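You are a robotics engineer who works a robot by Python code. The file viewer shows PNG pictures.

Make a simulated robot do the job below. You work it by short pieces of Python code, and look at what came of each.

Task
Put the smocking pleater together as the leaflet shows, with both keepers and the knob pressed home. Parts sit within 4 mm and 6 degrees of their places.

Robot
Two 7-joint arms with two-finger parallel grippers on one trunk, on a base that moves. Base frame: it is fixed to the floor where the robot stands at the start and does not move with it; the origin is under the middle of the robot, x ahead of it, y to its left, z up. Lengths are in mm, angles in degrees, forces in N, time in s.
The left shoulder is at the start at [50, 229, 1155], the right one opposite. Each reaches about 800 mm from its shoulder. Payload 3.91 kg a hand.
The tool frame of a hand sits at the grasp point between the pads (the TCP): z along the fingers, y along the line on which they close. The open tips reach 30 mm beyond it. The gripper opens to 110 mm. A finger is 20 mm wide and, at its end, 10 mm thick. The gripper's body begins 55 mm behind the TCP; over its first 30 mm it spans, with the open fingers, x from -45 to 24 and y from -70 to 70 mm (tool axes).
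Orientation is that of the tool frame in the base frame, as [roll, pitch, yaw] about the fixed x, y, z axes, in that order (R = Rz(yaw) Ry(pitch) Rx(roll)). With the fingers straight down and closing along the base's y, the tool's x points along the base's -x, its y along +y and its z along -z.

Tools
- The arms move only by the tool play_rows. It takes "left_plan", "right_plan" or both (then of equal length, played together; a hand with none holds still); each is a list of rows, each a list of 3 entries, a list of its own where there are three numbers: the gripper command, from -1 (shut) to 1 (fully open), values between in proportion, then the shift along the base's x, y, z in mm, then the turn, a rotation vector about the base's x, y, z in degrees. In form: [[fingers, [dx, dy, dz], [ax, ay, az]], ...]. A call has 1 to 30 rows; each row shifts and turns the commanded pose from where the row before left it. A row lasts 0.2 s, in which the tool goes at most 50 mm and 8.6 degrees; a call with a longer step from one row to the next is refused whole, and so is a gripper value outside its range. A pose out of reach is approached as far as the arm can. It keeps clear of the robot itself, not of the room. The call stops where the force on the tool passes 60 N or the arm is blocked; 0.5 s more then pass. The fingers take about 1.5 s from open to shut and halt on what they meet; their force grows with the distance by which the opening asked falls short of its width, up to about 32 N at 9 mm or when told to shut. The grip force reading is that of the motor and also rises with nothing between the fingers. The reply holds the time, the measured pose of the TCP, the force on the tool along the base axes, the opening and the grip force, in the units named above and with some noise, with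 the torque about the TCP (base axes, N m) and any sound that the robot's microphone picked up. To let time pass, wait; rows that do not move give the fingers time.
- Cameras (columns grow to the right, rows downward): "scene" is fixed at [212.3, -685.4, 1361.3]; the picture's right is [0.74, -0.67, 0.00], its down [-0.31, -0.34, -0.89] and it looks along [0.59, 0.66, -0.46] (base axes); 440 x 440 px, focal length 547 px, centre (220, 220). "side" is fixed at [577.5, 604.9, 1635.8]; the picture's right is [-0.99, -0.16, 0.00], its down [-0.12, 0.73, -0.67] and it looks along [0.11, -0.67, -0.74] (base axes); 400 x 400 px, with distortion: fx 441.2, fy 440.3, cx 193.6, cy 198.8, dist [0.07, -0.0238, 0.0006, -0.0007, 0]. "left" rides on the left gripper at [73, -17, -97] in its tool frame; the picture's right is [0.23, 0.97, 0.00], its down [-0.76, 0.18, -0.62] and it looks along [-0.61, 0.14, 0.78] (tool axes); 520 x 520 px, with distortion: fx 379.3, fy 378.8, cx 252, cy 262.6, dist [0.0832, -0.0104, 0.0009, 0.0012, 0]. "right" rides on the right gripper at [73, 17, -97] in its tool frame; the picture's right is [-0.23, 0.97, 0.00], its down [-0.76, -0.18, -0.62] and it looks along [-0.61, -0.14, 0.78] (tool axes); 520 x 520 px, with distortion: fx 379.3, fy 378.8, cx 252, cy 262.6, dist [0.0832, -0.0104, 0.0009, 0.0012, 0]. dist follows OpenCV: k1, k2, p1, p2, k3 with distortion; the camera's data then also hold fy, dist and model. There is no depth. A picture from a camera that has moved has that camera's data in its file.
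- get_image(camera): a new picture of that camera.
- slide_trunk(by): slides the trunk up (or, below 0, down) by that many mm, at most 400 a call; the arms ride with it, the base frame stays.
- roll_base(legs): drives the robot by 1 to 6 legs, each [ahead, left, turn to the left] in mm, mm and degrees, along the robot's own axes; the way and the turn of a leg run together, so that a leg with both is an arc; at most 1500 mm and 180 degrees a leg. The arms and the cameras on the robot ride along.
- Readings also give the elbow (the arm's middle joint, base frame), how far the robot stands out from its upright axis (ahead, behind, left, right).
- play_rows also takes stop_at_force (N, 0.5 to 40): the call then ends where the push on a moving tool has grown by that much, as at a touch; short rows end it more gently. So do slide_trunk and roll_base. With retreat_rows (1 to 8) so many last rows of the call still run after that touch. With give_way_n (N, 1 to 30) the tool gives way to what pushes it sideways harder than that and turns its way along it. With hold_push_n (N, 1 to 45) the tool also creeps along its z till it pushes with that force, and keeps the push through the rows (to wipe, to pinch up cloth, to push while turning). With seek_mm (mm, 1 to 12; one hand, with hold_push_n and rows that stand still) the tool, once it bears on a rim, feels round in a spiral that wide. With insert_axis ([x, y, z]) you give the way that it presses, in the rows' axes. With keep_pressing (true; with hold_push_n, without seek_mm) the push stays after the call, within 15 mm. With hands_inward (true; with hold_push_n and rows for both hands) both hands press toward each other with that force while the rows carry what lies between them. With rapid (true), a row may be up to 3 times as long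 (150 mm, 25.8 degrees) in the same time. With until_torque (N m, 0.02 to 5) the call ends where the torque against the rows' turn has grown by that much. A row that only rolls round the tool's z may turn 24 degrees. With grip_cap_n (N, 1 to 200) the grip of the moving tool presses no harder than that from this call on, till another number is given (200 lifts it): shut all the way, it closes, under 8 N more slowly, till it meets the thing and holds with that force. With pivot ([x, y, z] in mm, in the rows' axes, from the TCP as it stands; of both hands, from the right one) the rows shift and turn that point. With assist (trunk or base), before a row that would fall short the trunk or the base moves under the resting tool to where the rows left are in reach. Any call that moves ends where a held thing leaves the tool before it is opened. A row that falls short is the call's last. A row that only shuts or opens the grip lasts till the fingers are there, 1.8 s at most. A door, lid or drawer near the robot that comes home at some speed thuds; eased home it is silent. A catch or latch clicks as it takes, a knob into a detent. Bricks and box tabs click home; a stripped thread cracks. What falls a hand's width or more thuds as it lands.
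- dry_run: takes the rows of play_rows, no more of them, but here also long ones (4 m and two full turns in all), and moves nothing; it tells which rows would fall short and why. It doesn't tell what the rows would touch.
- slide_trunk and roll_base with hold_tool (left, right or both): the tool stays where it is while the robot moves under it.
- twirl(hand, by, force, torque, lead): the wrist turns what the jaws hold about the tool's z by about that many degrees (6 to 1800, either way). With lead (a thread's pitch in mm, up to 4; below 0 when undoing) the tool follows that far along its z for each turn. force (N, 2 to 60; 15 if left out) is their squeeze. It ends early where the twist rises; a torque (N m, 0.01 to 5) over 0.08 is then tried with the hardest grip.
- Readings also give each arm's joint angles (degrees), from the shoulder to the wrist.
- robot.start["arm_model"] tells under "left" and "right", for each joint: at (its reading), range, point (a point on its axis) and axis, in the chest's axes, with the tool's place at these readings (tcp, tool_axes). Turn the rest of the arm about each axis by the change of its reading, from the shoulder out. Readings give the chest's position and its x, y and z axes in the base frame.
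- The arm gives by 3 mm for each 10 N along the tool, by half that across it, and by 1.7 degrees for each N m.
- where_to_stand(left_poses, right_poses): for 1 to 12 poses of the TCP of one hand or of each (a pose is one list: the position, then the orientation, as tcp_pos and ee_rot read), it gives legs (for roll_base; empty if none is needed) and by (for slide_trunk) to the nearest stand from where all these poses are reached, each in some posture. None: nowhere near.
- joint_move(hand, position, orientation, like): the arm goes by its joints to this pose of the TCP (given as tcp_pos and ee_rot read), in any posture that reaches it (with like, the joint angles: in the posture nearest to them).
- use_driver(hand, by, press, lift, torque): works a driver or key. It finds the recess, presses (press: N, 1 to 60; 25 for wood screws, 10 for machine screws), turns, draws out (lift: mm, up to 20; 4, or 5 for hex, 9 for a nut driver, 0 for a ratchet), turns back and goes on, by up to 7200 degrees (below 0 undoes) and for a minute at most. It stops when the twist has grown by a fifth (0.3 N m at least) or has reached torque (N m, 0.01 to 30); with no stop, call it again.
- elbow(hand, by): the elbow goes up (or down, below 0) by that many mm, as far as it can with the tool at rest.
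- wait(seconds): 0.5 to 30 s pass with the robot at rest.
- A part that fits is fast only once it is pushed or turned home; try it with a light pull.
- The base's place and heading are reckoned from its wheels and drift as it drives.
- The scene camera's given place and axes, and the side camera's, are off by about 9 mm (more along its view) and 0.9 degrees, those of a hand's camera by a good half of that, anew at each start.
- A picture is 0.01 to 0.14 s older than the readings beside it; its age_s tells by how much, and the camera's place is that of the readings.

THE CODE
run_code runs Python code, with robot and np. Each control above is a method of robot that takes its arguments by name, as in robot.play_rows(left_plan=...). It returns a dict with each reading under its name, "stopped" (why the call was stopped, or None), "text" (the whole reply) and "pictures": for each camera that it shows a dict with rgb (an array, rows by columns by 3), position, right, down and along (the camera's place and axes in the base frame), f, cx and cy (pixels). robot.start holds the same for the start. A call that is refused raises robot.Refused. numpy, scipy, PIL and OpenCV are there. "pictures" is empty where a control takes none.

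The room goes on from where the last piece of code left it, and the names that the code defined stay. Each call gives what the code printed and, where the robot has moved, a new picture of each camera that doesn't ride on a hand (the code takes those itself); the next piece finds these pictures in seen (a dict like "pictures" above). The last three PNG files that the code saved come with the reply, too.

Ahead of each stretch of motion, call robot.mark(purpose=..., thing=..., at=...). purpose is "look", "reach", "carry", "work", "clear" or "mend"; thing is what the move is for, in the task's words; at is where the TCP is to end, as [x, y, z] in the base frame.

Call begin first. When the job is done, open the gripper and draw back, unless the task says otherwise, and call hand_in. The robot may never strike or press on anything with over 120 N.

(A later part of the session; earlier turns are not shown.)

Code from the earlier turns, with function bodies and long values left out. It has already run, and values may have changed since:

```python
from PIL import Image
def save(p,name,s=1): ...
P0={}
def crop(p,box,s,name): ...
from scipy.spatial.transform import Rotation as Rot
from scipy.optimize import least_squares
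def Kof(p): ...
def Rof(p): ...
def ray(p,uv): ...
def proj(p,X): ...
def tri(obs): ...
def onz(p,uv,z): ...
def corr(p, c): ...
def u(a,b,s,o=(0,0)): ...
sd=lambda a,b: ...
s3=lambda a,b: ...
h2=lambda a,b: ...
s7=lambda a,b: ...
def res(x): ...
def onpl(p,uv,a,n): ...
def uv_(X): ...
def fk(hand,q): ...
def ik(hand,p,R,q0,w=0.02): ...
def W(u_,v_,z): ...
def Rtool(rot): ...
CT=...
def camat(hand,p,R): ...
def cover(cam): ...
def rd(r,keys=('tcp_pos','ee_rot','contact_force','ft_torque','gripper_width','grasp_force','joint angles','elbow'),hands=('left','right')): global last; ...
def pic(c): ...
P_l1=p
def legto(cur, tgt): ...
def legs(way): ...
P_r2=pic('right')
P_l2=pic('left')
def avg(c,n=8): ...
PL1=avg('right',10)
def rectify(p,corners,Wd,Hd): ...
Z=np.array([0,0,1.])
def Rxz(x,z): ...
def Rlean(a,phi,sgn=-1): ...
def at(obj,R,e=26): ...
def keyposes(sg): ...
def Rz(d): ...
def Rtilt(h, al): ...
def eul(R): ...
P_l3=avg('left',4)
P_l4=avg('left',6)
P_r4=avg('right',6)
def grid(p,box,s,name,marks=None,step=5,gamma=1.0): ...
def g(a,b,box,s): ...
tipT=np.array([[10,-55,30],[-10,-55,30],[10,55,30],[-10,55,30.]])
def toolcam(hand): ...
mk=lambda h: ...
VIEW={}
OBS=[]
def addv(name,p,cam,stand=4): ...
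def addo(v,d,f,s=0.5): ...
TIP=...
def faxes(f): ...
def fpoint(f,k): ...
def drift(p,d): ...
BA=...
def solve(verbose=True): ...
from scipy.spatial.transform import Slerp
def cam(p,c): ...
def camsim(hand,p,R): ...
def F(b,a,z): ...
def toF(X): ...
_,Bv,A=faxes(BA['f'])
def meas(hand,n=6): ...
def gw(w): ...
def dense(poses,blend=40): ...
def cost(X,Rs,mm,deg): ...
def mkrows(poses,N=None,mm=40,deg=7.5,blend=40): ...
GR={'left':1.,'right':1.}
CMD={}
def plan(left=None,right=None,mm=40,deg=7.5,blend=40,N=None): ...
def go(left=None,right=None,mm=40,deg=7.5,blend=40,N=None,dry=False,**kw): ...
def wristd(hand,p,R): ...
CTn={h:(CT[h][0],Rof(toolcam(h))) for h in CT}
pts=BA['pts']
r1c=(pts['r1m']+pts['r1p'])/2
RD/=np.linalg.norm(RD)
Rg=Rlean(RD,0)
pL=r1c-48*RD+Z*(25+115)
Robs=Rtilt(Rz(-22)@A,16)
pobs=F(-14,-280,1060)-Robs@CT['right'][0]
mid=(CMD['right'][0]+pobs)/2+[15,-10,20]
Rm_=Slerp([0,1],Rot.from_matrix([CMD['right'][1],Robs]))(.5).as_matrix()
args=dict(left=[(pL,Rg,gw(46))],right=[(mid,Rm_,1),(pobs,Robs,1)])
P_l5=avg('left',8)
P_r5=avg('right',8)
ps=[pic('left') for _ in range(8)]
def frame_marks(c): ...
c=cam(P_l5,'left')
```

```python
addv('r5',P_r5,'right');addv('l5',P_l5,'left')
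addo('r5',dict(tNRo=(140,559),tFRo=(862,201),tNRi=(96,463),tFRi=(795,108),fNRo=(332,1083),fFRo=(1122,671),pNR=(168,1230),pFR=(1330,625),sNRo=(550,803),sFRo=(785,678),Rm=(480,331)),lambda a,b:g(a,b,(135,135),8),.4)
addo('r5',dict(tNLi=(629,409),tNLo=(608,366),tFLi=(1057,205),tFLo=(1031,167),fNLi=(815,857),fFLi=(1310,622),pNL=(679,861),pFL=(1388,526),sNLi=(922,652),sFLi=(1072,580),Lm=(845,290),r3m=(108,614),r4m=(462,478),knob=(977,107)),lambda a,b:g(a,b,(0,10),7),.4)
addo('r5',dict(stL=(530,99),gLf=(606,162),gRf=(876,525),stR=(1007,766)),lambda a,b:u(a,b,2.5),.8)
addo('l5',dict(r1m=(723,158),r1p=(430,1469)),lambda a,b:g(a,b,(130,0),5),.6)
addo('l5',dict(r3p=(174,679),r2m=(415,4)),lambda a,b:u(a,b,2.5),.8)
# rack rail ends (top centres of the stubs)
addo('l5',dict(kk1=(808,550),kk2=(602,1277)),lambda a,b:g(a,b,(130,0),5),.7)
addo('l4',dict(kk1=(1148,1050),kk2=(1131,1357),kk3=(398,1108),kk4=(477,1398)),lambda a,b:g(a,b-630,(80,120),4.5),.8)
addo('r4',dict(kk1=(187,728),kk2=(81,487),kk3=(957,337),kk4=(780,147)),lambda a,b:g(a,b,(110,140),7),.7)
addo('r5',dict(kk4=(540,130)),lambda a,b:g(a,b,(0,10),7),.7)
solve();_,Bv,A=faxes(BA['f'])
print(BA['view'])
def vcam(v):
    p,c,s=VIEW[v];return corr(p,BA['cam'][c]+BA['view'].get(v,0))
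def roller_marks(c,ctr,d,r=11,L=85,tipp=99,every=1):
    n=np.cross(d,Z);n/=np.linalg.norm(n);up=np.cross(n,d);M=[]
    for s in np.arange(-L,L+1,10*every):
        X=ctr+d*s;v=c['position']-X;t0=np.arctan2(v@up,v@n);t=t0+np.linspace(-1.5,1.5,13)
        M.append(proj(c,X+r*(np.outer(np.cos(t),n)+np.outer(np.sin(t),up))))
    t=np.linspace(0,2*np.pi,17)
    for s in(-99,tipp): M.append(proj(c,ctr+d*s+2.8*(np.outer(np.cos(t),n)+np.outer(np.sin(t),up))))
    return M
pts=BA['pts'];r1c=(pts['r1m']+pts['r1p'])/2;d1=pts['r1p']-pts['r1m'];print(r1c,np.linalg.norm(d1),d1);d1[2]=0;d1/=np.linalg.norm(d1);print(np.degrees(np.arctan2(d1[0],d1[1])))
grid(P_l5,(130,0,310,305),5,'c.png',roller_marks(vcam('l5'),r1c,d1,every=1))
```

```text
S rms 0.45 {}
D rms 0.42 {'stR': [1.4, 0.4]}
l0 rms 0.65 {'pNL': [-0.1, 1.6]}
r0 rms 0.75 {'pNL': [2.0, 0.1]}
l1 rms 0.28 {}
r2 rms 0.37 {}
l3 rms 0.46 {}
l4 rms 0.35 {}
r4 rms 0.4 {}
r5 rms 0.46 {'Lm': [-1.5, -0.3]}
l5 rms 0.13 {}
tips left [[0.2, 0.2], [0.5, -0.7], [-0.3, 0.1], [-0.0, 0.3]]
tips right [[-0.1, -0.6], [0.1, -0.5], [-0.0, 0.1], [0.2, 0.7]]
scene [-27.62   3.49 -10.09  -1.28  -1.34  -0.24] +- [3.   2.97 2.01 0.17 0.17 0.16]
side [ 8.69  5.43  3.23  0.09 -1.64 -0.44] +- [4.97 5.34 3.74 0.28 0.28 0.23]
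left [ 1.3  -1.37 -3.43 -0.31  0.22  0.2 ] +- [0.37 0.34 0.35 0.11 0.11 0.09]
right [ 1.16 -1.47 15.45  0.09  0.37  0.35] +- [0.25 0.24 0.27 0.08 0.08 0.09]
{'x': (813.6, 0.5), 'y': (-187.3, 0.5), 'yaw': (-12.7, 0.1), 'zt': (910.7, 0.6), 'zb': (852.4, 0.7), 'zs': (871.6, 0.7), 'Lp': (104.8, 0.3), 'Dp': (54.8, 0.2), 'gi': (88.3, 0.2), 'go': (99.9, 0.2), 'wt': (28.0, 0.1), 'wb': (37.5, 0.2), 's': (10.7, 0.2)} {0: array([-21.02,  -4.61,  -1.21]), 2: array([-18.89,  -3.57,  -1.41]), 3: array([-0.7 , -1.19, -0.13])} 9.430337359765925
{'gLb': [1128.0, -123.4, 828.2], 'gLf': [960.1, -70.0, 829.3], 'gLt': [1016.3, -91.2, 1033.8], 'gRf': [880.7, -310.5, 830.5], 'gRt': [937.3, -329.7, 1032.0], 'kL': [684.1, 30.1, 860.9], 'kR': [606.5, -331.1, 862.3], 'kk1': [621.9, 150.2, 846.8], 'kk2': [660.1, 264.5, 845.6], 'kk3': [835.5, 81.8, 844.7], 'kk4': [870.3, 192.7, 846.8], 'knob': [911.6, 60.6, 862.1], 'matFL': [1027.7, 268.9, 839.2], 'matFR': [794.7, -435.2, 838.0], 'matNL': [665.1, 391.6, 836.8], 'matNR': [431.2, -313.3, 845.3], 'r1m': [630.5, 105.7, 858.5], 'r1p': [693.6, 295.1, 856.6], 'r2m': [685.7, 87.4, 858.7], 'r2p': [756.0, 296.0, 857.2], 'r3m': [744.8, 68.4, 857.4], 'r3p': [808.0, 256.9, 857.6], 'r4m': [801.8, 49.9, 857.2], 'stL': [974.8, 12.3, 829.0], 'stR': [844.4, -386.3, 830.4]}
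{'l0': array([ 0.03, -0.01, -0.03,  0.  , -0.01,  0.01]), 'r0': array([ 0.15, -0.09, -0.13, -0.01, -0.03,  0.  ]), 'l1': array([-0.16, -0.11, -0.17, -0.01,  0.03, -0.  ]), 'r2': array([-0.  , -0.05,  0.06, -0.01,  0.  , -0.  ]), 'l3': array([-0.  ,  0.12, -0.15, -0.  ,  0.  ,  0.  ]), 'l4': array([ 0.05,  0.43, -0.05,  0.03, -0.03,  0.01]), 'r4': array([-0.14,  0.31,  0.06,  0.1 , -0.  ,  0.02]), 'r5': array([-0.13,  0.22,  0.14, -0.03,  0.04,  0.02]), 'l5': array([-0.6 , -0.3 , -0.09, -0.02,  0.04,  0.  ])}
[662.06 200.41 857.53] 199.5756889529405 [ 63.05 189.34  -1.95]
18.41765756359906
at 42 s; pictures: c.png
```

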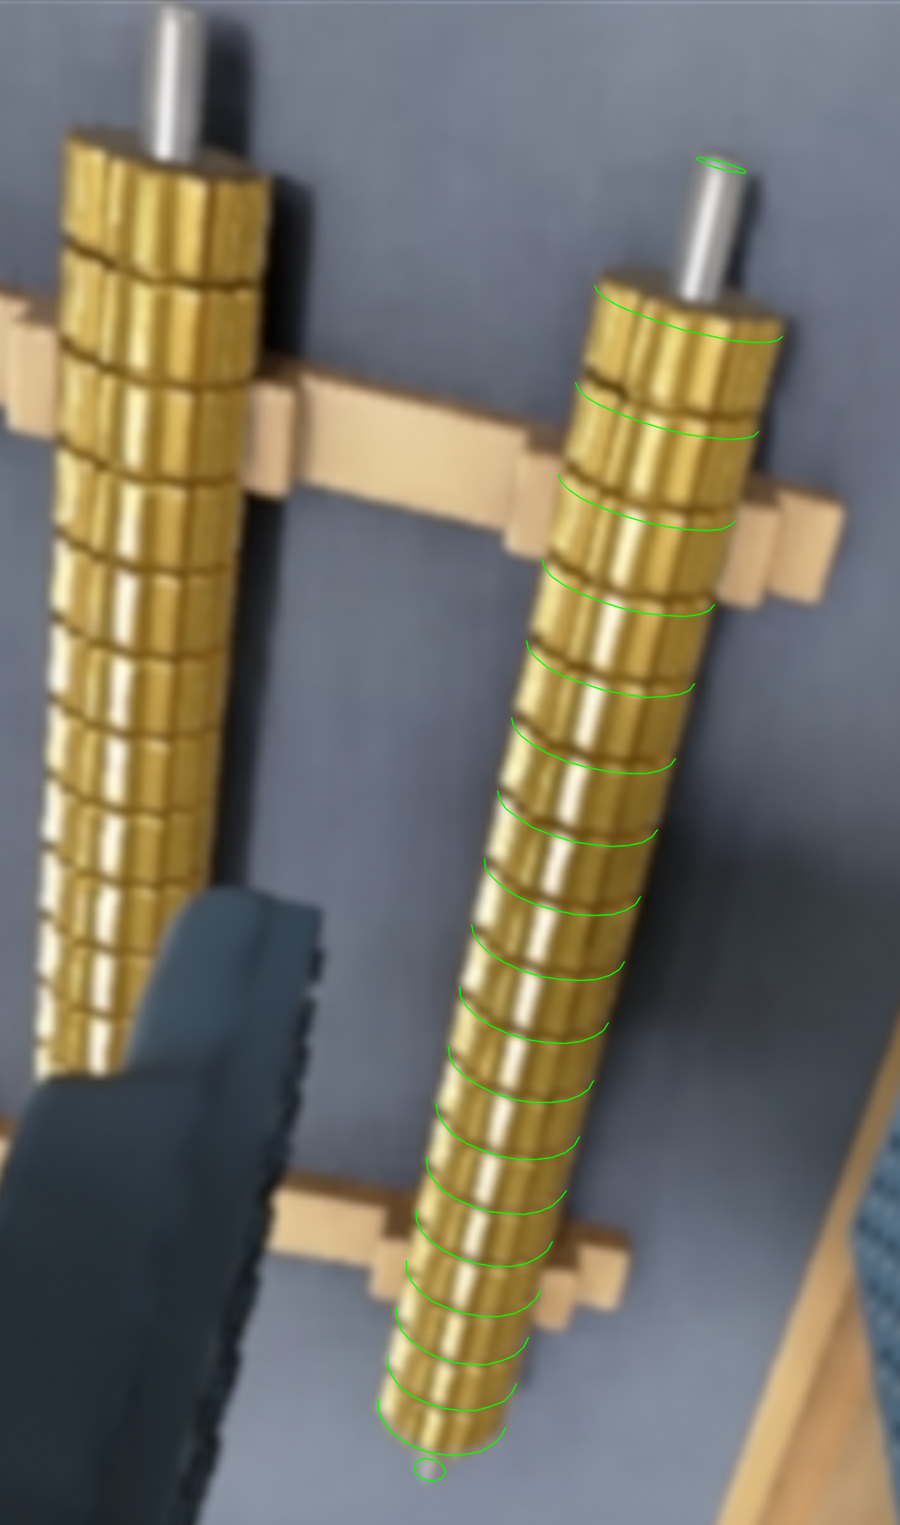

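```python
r=robot.wait(seconds=0.5);rd(r)
for h in ('left','right'):
    p,R=meas(h,1);print(h,p,eul(R),'cmd',CMD[h][0])
print(r['text'])
```

```text
t 42.5 stopped None base [197.8, -7.8, -18.4] out [729.0, 295.0, 580.0, 435.0] chest [199.2, -9.6, 1156.5]
left {'tcp_pos': [648.8, 152.0, 1003.5], 'ee_rot': [180.0, -0.2, -108.9], 'contact_force': [-0.1, 0.7, -0.2], 'ft_torque': [0.03, 0.03, -0.02], 'gripper_width': 45.4, 'grasp_force': 0.2, 'joint angles': [115.7, 69.5, -112.4, 121.2, -81.3, 86.9, -40.5], 'elbow': [519.2, 423.4, 1205.0]}
right {'tcp_pos': [765.0, -386.2, 963.0], 'ee_rot': [-179.4, -73.8, 54.4], 'contact_force': [-0.4, -0.4, -0.1], 'ft_torque': [0.04, 0.01, 0.0], 'gripper_width': 110.0, 'grasp_force': 0.1, 'joint angles': [77.6, 32.0, -95.2, 40.9, -8.1, 61.6, -99.3], 'elbow': [377.5, -464.2, 1098.8]}
left [ 646.91  151.28 1002.43] [179.86980550726784, -0.16738226289750655, -108.86028149599416] cmd [ 648.17  151.68 1001.  ]
right [ 765.64 -386.7   963.14] [-179.4369487700288, -73.84245535367842, 54.29751878853252] cmd [ 765.13 -388.42  963.09]
t: 42.5
left_tcp_pos: [648.8, 152.0, 1003.5]
left_ee_rot: [180.0, -0.2, -108.9]
left_contact_force: [-0.1, 0.7, -0.2]
left_mean force: [-0.11, 0.04, 0.43]
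left_ft_torque: [0.03, 0.03, -0.02]
left_gripper_width: 45.4
left_grasp_force: 0.2
left_joint angles: [115.7, 69.5, -112.4, 121.2, -81.3, 86.9, -40.5]
left_elbow: [519.2, 423.4, 1205.0]
right_tcp_pos: [765.0, -386.2, 963.0]
right_ee_rot: [-179.4, -73.8, 54.4]
right_contact_force: [-0.4, -0.4, -0.1]
right_mean force: [-0.23, 0.25, 0.11]
right_ft_torque: [0.04, 0.01, 0.0]
right_gripper_width: 110.0
right_grasp_force: 0.1
right_joint angles: [77.6, 32.0, -95.2, 40.9, -8.1, 61.6, -99.3]
right_elbow: [377.5, -464.2, 1098.8]
trunk travel left (down, up): [-377.0, 126.0]
robot x, y, heading: [197.8, -7.8, -18.4]
stands out: [729.0, 295.0, 580.0, 435.0]
chest position: [199.2, -9.6, 1156.5]
chest axes: [[0.9479, -0.3185, 0.0], [0.3185, 0.9479, 0.0], [0.0, 0.0, 1.0]]
stops so far: 1
at 43 s; pictures: scene, side
```

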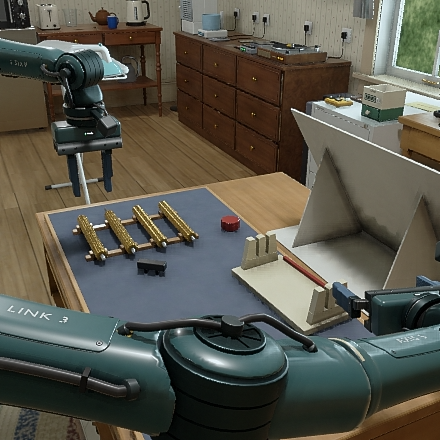

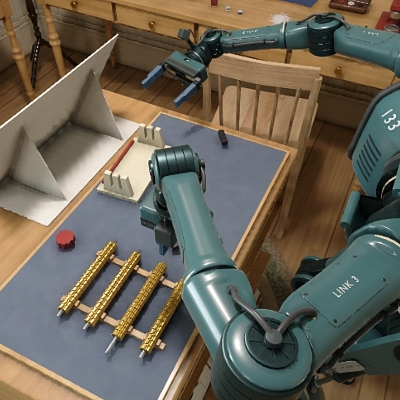

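```python
def pose_of(p,h):
    R=Rof(p).T@CTn[h][1];return np.array(p['position'])-R@CTn[h][0],R
for nm,p,h,t,e in [('l0',P0['left'],'left',[444.6,96.3,1182.7],[179.9,0,179.9]),('l1',P_l1,'left',[445.0,96.7,1182.6],[-179.9,.1,-107.7]),('l2',P_l2,'left',[970.9,780.4,1181.7],[180,.1,-125.8]),('l3',P_l3,'left',[618.3,32.6,1182.2],[-180,.1,-126.5]),('l4',P_l4,'left',[652.0,-59.3,1182.3],[-179.9,.1,-126.5]),('l5',P_l5,'left',[648.85,152.05,1003.2],[180,-.25,-108.9]),
  ('r0',P0['right'],'right',[297.9,-190.4,1185.2],[-180,0,180]),('r2',P_r2,'right',[740.1,550.6,1185.7],[-180,0,162.2]),('L1',PL1,'right',[1261.7,-144.3,1180.8],[161.5,21.8,1.6]),('r4',P_r4,'right',[543.0,-333.7,1196.8],[-179.3,-80,45.7]),('r5',P_r5,'right',[765.1,-385.7,962.7],[-179.4,-73.9,54.5])]:
    P,R=pose_of(p,h);d=P-t;print(nm,'base',d,'tool',R.T@d,'rot',np.degrees(Rot.from_matrix(R@Rtool(e).T).as_rotvec()))
```

```text
l0 base [ 0.27 -0.2   0.28] tool [-0.27 -0.2  -0.28] rot [-0.1   0.02  0.1 ]
l1 base [ 0.15 -0.51 -0.09] tool [ 0.44 -0.3   0.1 ] rot [-0.14  0.04  0.07]
l2 base [-2.08 -0.84  0.4 ] tool [ 1.9   1.19 -0.4 ] rot [-0.17  0.06 -0.09]
l3 base [-0.04  0.84 -0.71] tool [-0.65  0.53  0.71] rot [-0.16  0.08 -0.04]
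l4 base [-1.87 -0.12 -0.99] tool [1.21 1.43 0.99] rot [-0.    0.16 -0.09]
l5 base [-1.92 -0.68 -1.15] tool [1.26 1.59 1.16] rot [0.06 0.09 0.03]
r0 base [-0.78 -1.27 -0.41] tool [ 0.78 -1.27  0.41] rot [ 0.01 -0.07  0.01]
r2 base [ 0.42  0.71 -0.4 ] tool [-0.18  0.81  0.4 ] rot [ 0.04 -0.02 -0.05]
L1 base [ 1.27  0.65 -1.01] tool [ 1.57 -0.73  0.24] rot [ 0.04 -0.05  0.02]
r4 base [-0.45 -1.35 -1.44] tool [-1.64  0.61 -1.03] rot [ 0.07 -0.09  0.  ]
r5 base [ 0.61 -0.6   0.14] tool [ 0.1   0.84 -0.18] rot [ 0.02 -0.01 -0.07]
at 43 s; pictures: none, as the robot has not moved
```

```python
READ={'l0':[444.6,96.3,1182.7],'l1':[445.0,96.7,1182.6],'l3':[618.3,32.6,1182.2],'l4':[652.0,-59.3,1182.3],'l5':[648.85,152.05,1003.2],'r0':[297.9,-190.4,1185.2],'r2':[740.1,550.6,1185.7],'r4':[543.0,-333.7,1196.8],'r5':[765.1,-385.7,962.7]}
def byread(p,h,t):
    P,R=pose_of(p,h);q=dict(p);q['position']=np.array(t)+R@CTn[h][0];return q
def total():
    s=0
    for v,k,uv,sg in OBS:
        p,c,st=VIEW[v];q=vcam(v)
        if st!=4:q=drift(q,BA['dr'][st])
        X=BA['pts'][k] if k in BA['pts'] else fpoint(BA['f'],k)
        s+=(((proj(q,X)[0]-uv)/sg)**2).sum()
    t=sum((((proj(corr(toolcam(h),BA['cam'][h]),tipT*[.943,1,1])-TIP[h])/.7)**2).sum() for h in TIP)
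    return round(s,1),round(t,1),round(sum(((w/[.5,.5,.5,.06,.06,.06])**2).sum() for w in BA['view'].values()),1)
print('picture poses',total())
VIEWp=dict(VIEW)
for v,t in READ.items(): VIEW[v]=(byread(VIEWp[v][0],VIEWp[v][1],t),)+VIEWp[v][1:]
solve();print('reading poses',total());print(BA['view'])
```

```text
picture poses (np.float64(221.5), np.float64(4.4), np.float64(9.5))
S rms 0.45 {}
D rms 0.43 {'stR': [1.5, 0.4]}
l0 rms 0.68 {'pNL': [-0.3, 1.9]}
r0 rms 0.74 {'pNL': [1.9, -0.1]}
l1 rms 0.33 {}
r2 rms 0.37 {}
l3 rms 0.48 {}
l4 rms 0.35 {}
r4 rms 0.39 {}
r5 rms 0.46 {'Lm': [-1.4, -0.3]}
l5 rms 0.16 {}
tips left [[0.0, 0.4], [0.4, -0.4], [-0.3, -0.2], [0.0, 0.1]]
tips right [[-0.1, -0.2], [0.1, -0.2], [-0.1, -0.1], [0.1, 0.5]]
scene [-28.87   2.83  -8.92  -1.3   -1.43  -0.33] +- [3.   2.96 2.02 0.17 0.17 0.16]
side [ 7.64  5.33  4.06  0.09 -1.65 -0.57] +- [4.93 5.34 3.76 0.28 0.28 0.23]
left [ 1.1  -1.48 -3.39 -0.27  0.15  0.09] +- [0.37 0.33 0.35 0.11 0.11 0.09]
right [ 0.97 -1.38 15.46  0.04  0.31  0.24] +- [0.25 0.24 0.27 0.08 0.08 0.08]
{'x': (813.9, 0.5), 'y': (-186.8, 0.5), 'yaw': (-12.8, 0.1), 'zt': (911.3, 0.6), 'zb': (853.1, 0.7), 'zs': (872.4, 0.7), 'Lp': (104.8, 0.3), 'Dp': (54.7, 0.2), 'gi': (88.3, 0.2), 'go': (99.9, 0.2), 'wt': (27.9, 0.1), 'wb': (37.4, 0.2), 's': (10.7, 0.2)} {0: array([-19.3 ,  -4.95,  -1.36]), 2: array([-16.18,  -4.4 ,  -1.29]), 3: array([ 0.81, -0.18, -0.18])} 9.42782151879822
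{'gLb': [1128.2, -123.7, 829.1], 'gLf': [960.6, -70.0, 830.1], 'gLt': [1016.6, -91.5, 1034.6], 'gRf': [880.7, -310.0, 831.1], 'gRt': [937.2, -329.6, 1032.5], 'kL': [685.1, 30.7, 861.7], 'kR': [607.1, -329.7, 862.5], 'kk1': [623.2, 151.0, 847.7], 'kk2': [661.5, 265.4, 846.4], 'kk3': [836.5, 82.2, 845.4], 'kk4': [871.6, 193.0, 847.6], 'knob': [912.5, 60.7, 862.9], 'matFL': [1028.9, 268.8, 839.8], 'matFR': [794.7, -434.4, 838.5], 'matNL': [666.5, 391.4, 838.5], 'matNR': [432.1, -311.0, 846.0], 'r1m': [631.7, 106.5, 859.3], 'r1p': [694.9, 295.3, 858.1], 'r2m': [686.8, 88.1, 859.5], 'r2p': [757.3, 296.1, 858.5], 'r3m': [745.9, 68.9, 858.2], 'r3p': [809.0, 256.9, 859.0], 'r4m': [802.7, 50.3, 858.0], 'stL': [975.5, 12.1, 829.9], 'stR': [844.2, -385.7, 831.1]}
reading poses (np.float64(221.9), np.float64(2.0), np.float64(15.7))
{'l0': array([ 0.06,  0.04, -0.09,  0.01, -0.01,  0.01]), 'r0': array([ 0.03, -0.16, -0.12, -0.02, -0.01,  0.  ]), 'l1': array([-0.24,  0.  , -0.19, -0.  ,  0.04,  0.01]), 'r2': array([-0.  , -0.05,  0.05, -0.01,  0.  , -0.  ]), 'l3': array([-0.  ,  0.12, -0.15, -0.01,  0.  ,  0.  ]), 'l4': array([ 0.31,  0.25,  0.14,  0.02, -0.04, -0.01]), 'r4': array([-0.01,  0.66,  0.14,  0.16, -0.02,  0.  ]), 'r5': array([ 0.08, -0.37,  0.  , -0.06,  0.03,  0.01]), 'l5': array([-0.27, -0.42, -0.13, -0.03,  0.03, -0.01])}
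at 43 s; pictures: none, as the robot has not moved
```

```python
def now(h): return np.array(last[h+'_tcp_pos']),Rtool(last[h+'_ee_rot'])
def sync(*hs):
    for h in hs or ('left','right'): CMD[h]=now(h)
def snap(h,n=6):
    p=avg(h,n);P,R=pose_of(p,h);t=np.array(last[h+'_tcp_pos']);q=dict(p);q['position']=t+R@CTn[h][0];q['tcp']=t;q['R']=R;q['dpos']=P-t
    return q
def grip(h,w,n=1,**kw):
    v=-1. if w is None else gw(w)
    r=robot.play_rows(**{h+'_plan':[[v,[0,0,0],[0,0,0]]]*n},**kw);GR[h]=v;rd(r,hands=(h,));return r
_,Bv,A=faxes(BA['f']);pts=BA['pts']
d1=pts['r1p']-pts['r1m'];d1[2]=0;d1/=np.linalg.norm(d1)
r1c=(pts['r1m']+pts['r1p'])/2-1.0*d1;print(r1c)
sync();Rg=Rlean(d1,0);pg=r1c+Z*21
robot.mark(purpose='reach',thing='first plain roller',at=pg.round().tolist())
r=go(left=[(pg+Z*45,Rg,gw(42)),(pg,Rg,gw(42))],mm=30,blend=25)
P_l6=snap('left');c=cam(P_l6,'left')
grid(P_l6,(100,0,420,360),3.5,'a.png',roller_marks(c,r1c,d1,L=86)[::1])
```

```text
[663.01 199.94 858.68]
t 44.1 stopped None base [197.8, -7.8, -18.4] out [729.0, 295.0, 589.0, 434.0] chest [197.6, -9.8, 1160.1]
left {'tcp_pos': [662.0, 198.6, 878.3], 'ee_rot': [179.9, 0.1, -108.4], 'contact_force': [0.4, -0.3, -1.0], 'ft_torque': [-0.03, 0.03, -0.03], 'gripper_width': 42.9, 'grasp_force': 0.1, 'joint angles': [101.1, 73.8, -120.8, 116.2, -96.3, 70.7, -47.2], 'elbow': [510.6, 439.6, 1169.6]}
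left off target [-1.  -1.3 -1.4] [0.13 0.06 0.12]
at 44 s; pictures: scene, side, a.png
```

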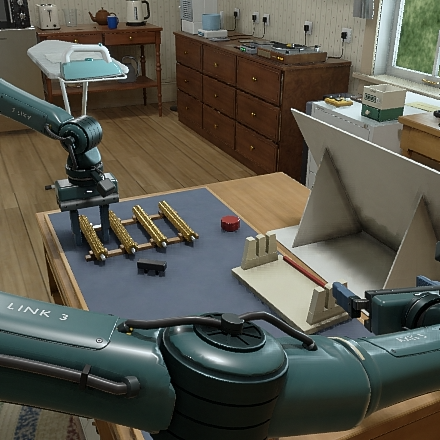

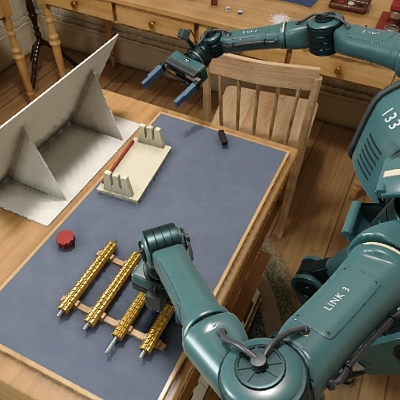

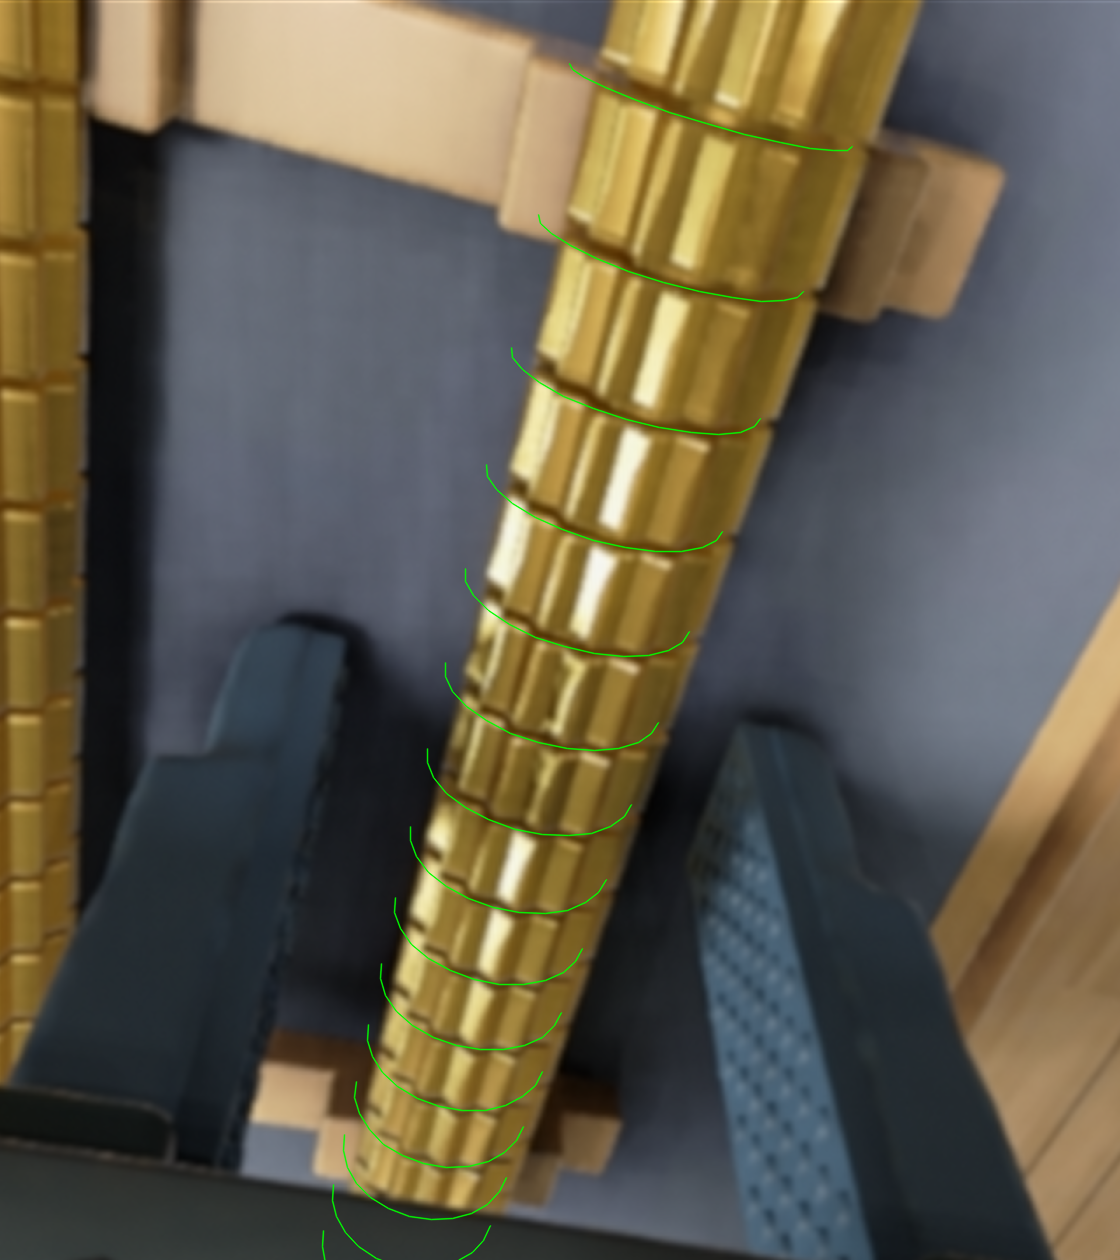

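```python
r=grip('left',None)
P_l7=snap('left');c=cam(P_l7,'left');print(P_l7['dpos'])
grid(P_l7,(100,0,420,360),3.5,'a.png')
```

```text
t 44.9 stopped None base [197.7, -7.8, -18.4] out [729.0, 295.0, 589.0, 434.0] chest [197.5, -9.7, 1160.1]
left {'tcp_pos': [661.8, 198.6, 878.9], 'ee_rot': [179.8, 0.1, -108.4], 'contact_force': [-2.4, 0.7, 0.4], 'ft_torque': [-0.01, 0.02, 0.02], 'gripper_width': 19.6, 'grasp_force': 32.1, 'joint angles': [101.0, 73.8, -120.8, 116.3, -96.4, 70.7, -47.1], 'elbow': [506.8, 436.7, 1170.2]}
[-1.73  0.88 -1.33]
at 45 s; pictures: scene, side, a.png
```

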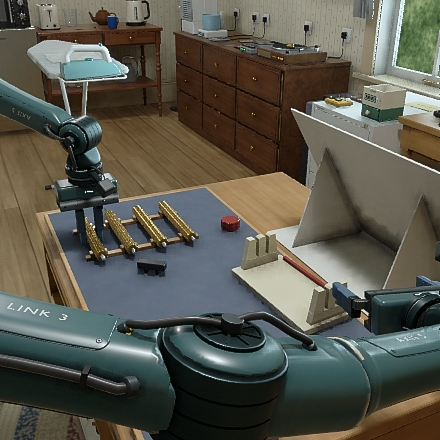

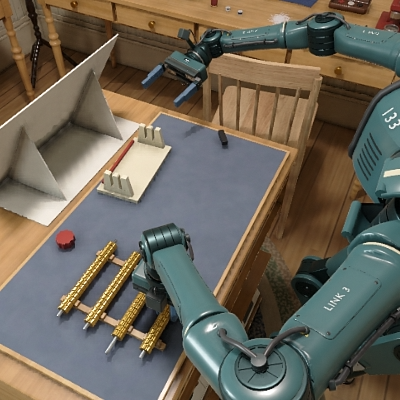

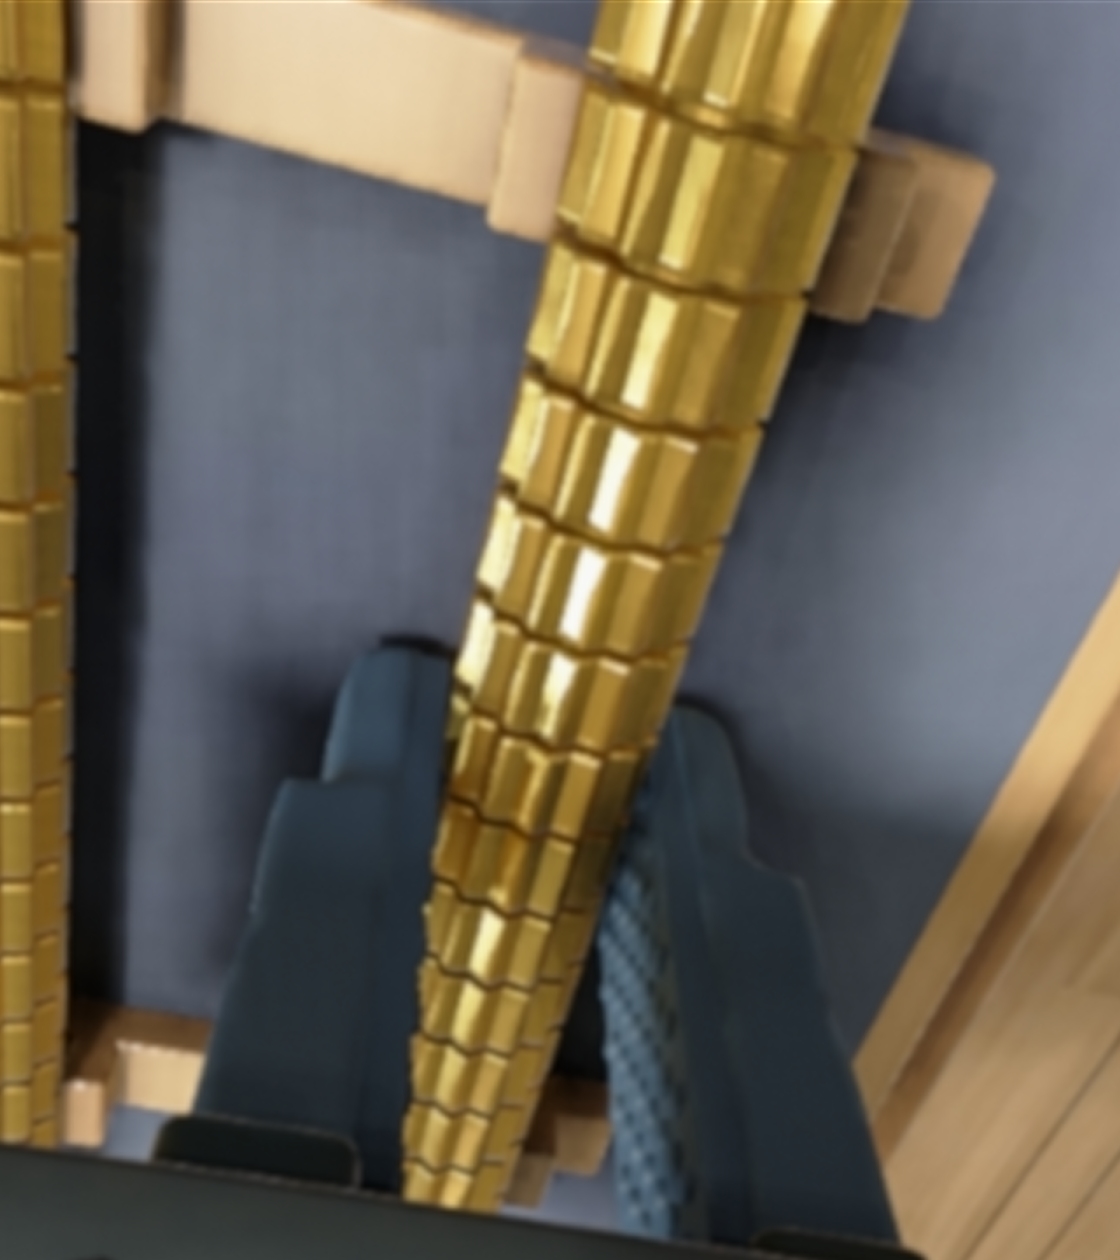

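```python
SL=10.8
def hold_pose(ctr,R,off): return ctr-R@off
off=np.array([-1.,0,20.3])   # roller middle in the tool frame (first estimate)
for phi in (8,12,16):
    R=Rlean(A,phi);print(phi,[round(wristd('left',hold_pose(F(b,0,z),R,off),R)) for b,z in((-SL,875),(-SL,950),(SL,895),(SL,950))])
Rp=Rlean(A,12);ph=hold_pose(F(-SL,0,950),Rp,off)
p0,R0=CMD['left']
way=[(p0+Z*70,R0,-1),(ph+Z*8-Bv*40+A*40,Rp,-1),(ph,Rp,-1)]
robot.mark(purpose='carry',thing='first plain roller',at=hold_pose(F(-SL,0,875),Rp,off).round().tolist())
r=go(left=way,dry=True)
if 'every row' in r['text']:
    r=go(left=way,mm=38)
    P_l8=snap('left');P_r8=snap('right');print(P_l8['dpos'],P_r8['dpos'])
    save(P_l8,'l.png',2.5);grid(P_r8,(0,0,330,330),4,'r.png')
```

```text
8 [594, 589, 611, 608]
12 [581, 576, 598, 595]
16 [569, 563, 586, 582]
13 rows: every row is in reach
t 48.0 stopped stopped in row 14 (left hand): the held thing left the tool; the commanded pose is now the measured one base [197.7, -7.7, -18.4] out [729.0, 295.0, 353.0, 436.0] chest [198.5, -8.7, 1159.4]
left {'tcp_pos': [772.7, -136.1, 978.5], 'ee_rot': [-168.4, 0.1, -102.6], 'contact_force': [-0.3, 0.3, 0.0], 'ft_torque': [0.02, 0.04, 0.0], 'gripper_width': 0.0, 'grasp_force': 23.9, 'joint angles': [101.3, 13.3, -108.2, 69.0, -84.2, 73.9, -29.3], 'elbow': [620.9, 148.1, 1212.1]}
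>> heard: thud
left off target [-26.4  48.3   8.6] [0.19 0.37 0.25]
[-1.17  1.16 -0.66] [-0.37  0.29  0.81]
at 48 s; pictures: scene, side, l.png, r.png
```

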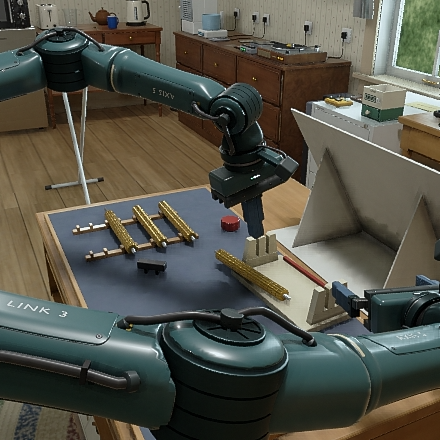

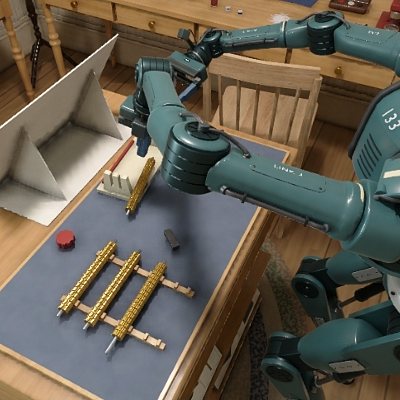

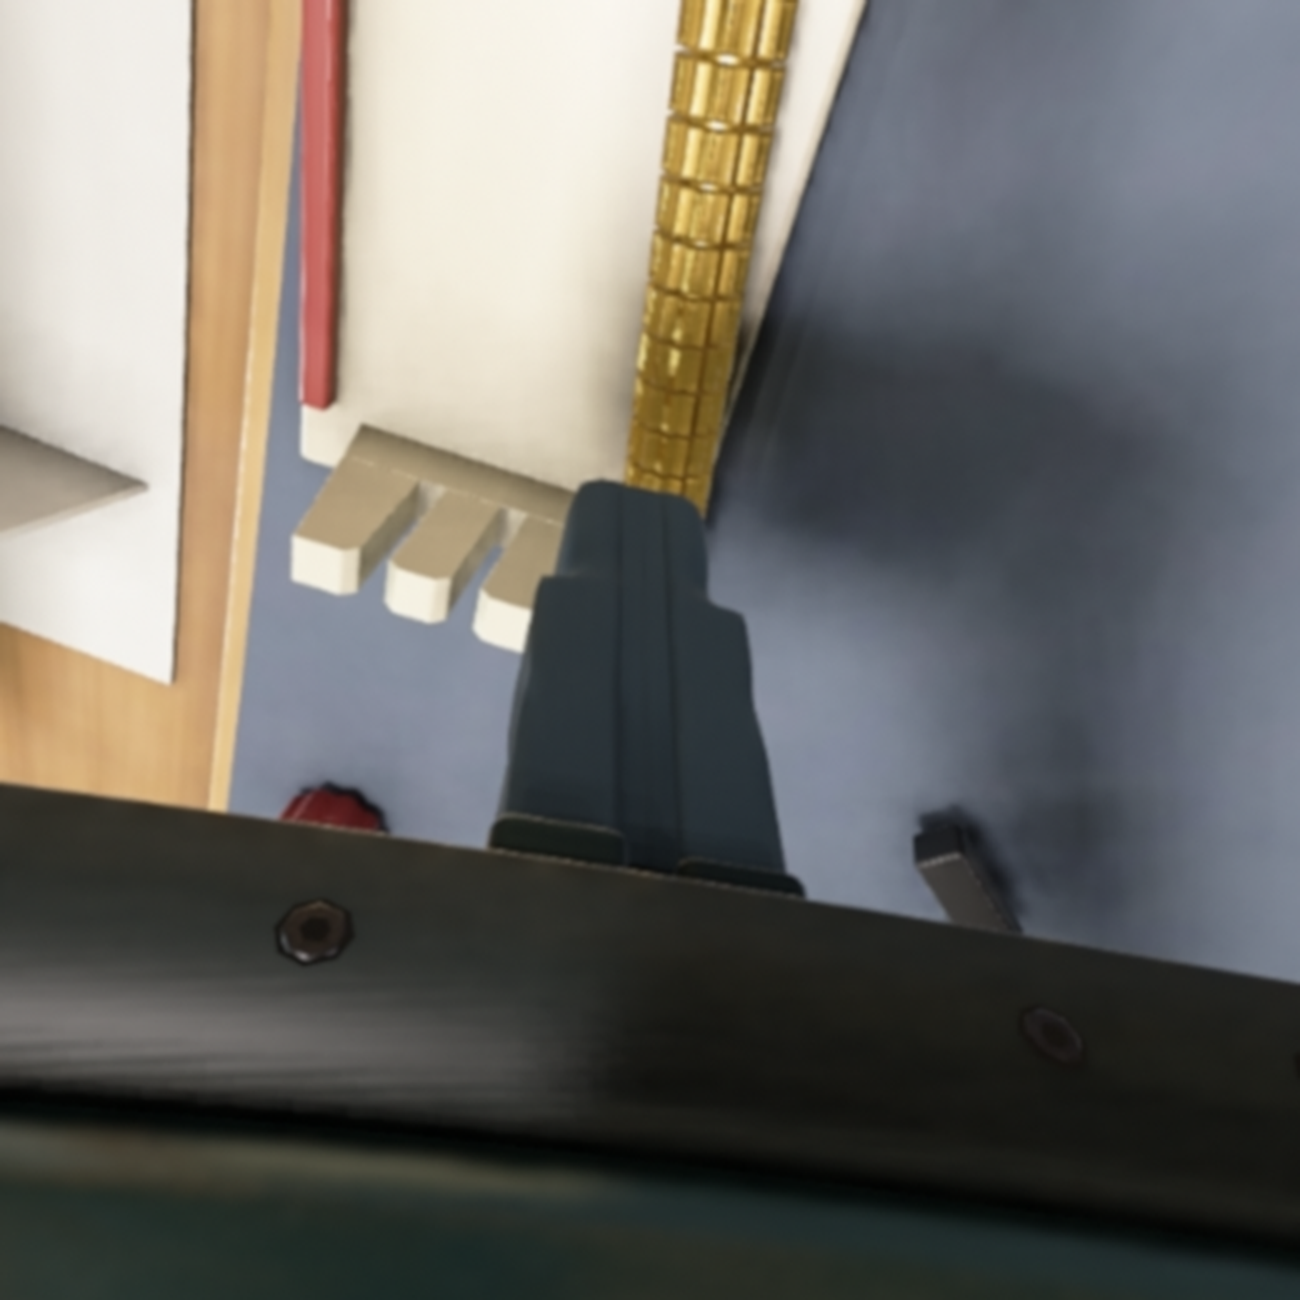

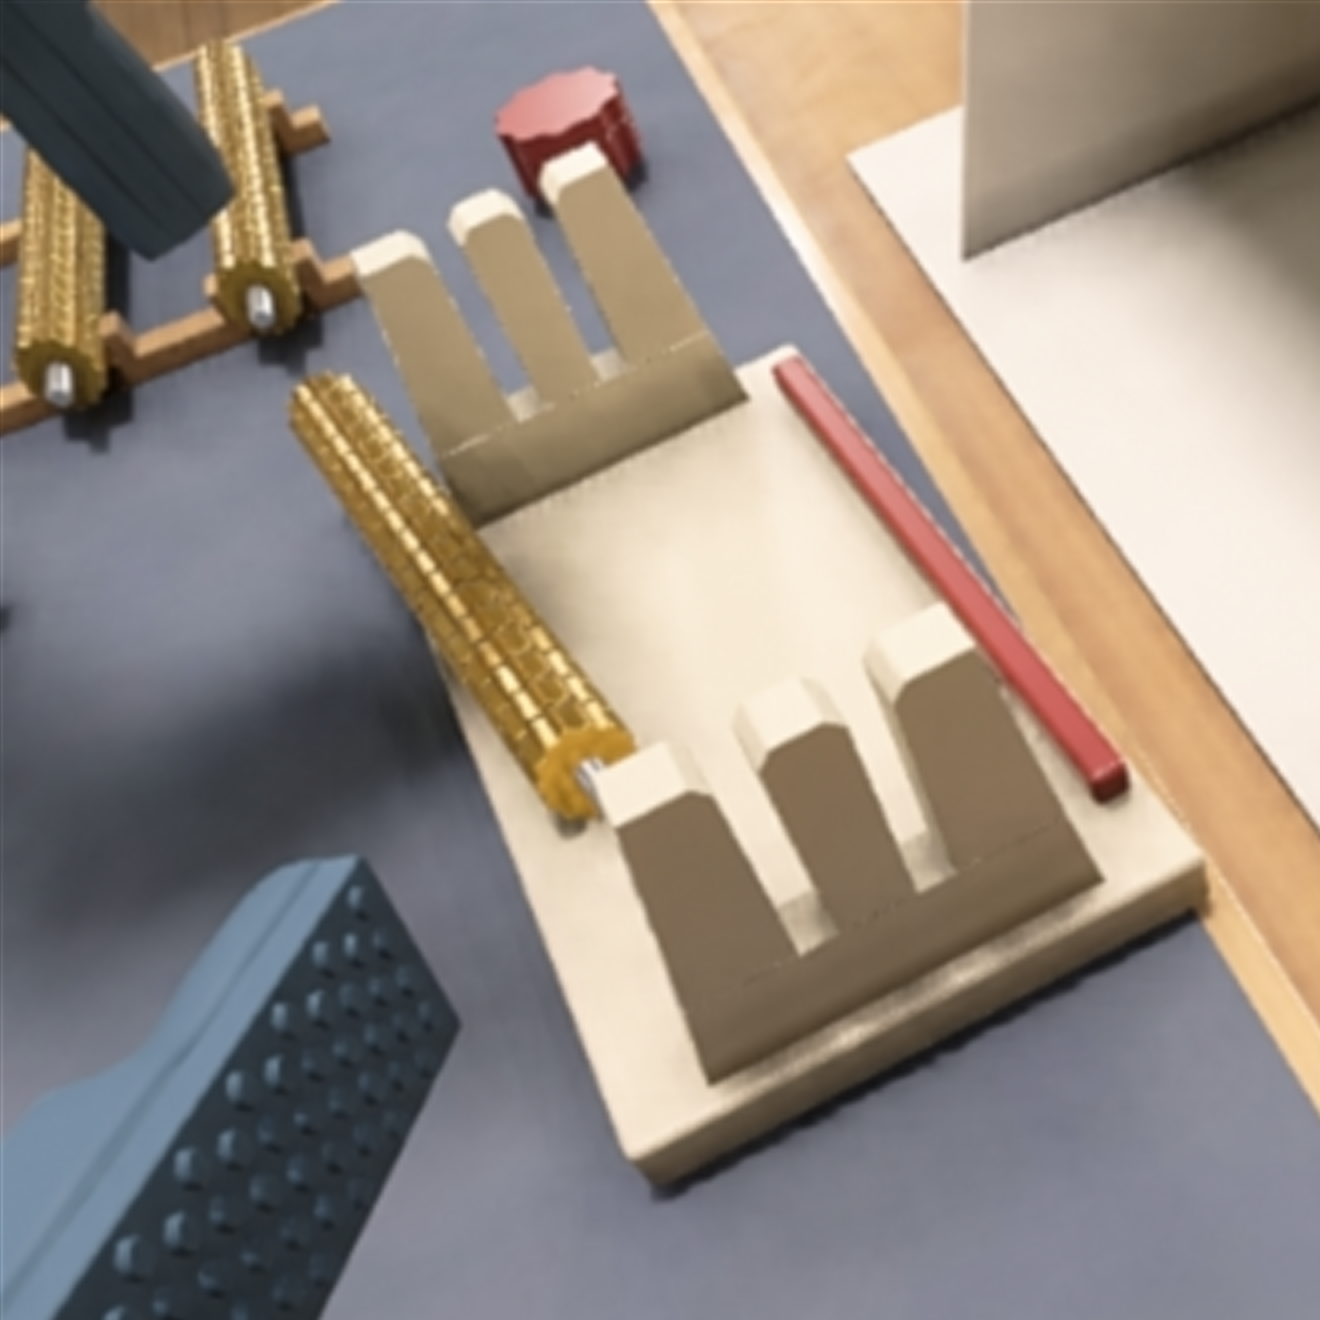

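```python
def goldmask(p):
    a=np.asarray(p['rgb'],float);s=(a[...,0]+a[...,1])/2-a[...,2]
    return s/(a.max(2)+10)
def edges_rows(p,rows,x0f,thr=.3):
    m=goldmask(p);out=[]
    for y in rows:
        x=int(x0f(y));l=x;r_=x
        a=m[y]
        while l>1 and a[l-3:l].max()>thr: l-=1
        while r_<516 and a[r_+1:r_+4].max()>thr: r_+=1
        out.append((y,l-(a[l]-thr)/(a[l]-a[l-1]+1e-6),r_+(a[r_]-thr)/(a[r_]-a[r_+1]+1e-6)))
    return np.array(out)
E=edges_rows(P_l6,range(100,290,6),lambda y:100+(760-(760-440)*y*3.5/1150)/3.5)
ct=corr(toolcam('left'),BA['cam']['left'])
def raydist(c,uv,X,d):
    o,v=ray(c,uv);n=np.cross(v,d);return (o-X)@n/np.linalg.norm(n)
gro=[(g(*px,(100,0),3.5),k) for px,k in [((735,125),2),((675,283),3),((630,422),4),((595,545),5),((568,655),6),((545,752),7),((518,835),8),((497,912),9),((480,985),10),((463,1050),11),((450,1112),12)]]
def fit_tool(E,gro,pitch=172/17):
    def f(x):
        X=x[:3];d=np.array([-1,x[3],x[4]]);d/=np.linalg.norm(d);r=[]
        for y,l,rr in E: r+=[abs(raydist(ct,(l,y),X,d))-x[5],abs(raydist(ct,(rr,y),X,d))-x[5]]
        for uv,k in gro:
            o,v=ray(ct,uv);w=o-X;wp=w-d*(w@d);vp=v-d*(v@d)
            a,b,c_=vp@vp,2*wp@vp,wp@wp-(x[5]-.4)**2;t=(-b-np.sqrt(max(b*b-4*a*c_,0)))/2/a
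            r.append(2*((o+v*t-X)@d-(-86+pitch*k)))
        return np.array(r)
    s=least_squares(f,[0,0,20,0,0,11],loss='soft_l1',f_scale=.3);return s.x,np.sqrt(np.mean(f(s.x)**2))
print('roller in tool frame before closing (x,y,z,dy,dz,r)',fit_tool(E,gro))
d=np.asarray(P_r8['rgb'])-np.asarray(P_r5['rgb'])
o1=grid(P_r8,(135,135,310,305),4,None,frame_marks(cam(P_r8,'right')))
Sn=avg('scene',6);Dn=avg('side',6)
o2=grid(Sn,(200,225,340,345),6,None);o3=grid(Dn,(90,130,190,230),7.2,None)
Image.fromarray(o1).save('a.png');Image.fromarray(np.hstack([o2,o3])).save('b.png')
```

```text
roller in tool frame before closing (x,y,z,dy,dz,r) (array([ 0.41,  0.43, 16.16,  0.  ,  0.05, 10.08]), np.float64(3.746517813354415))
at 48 s; pictures: a.png, b.png
```

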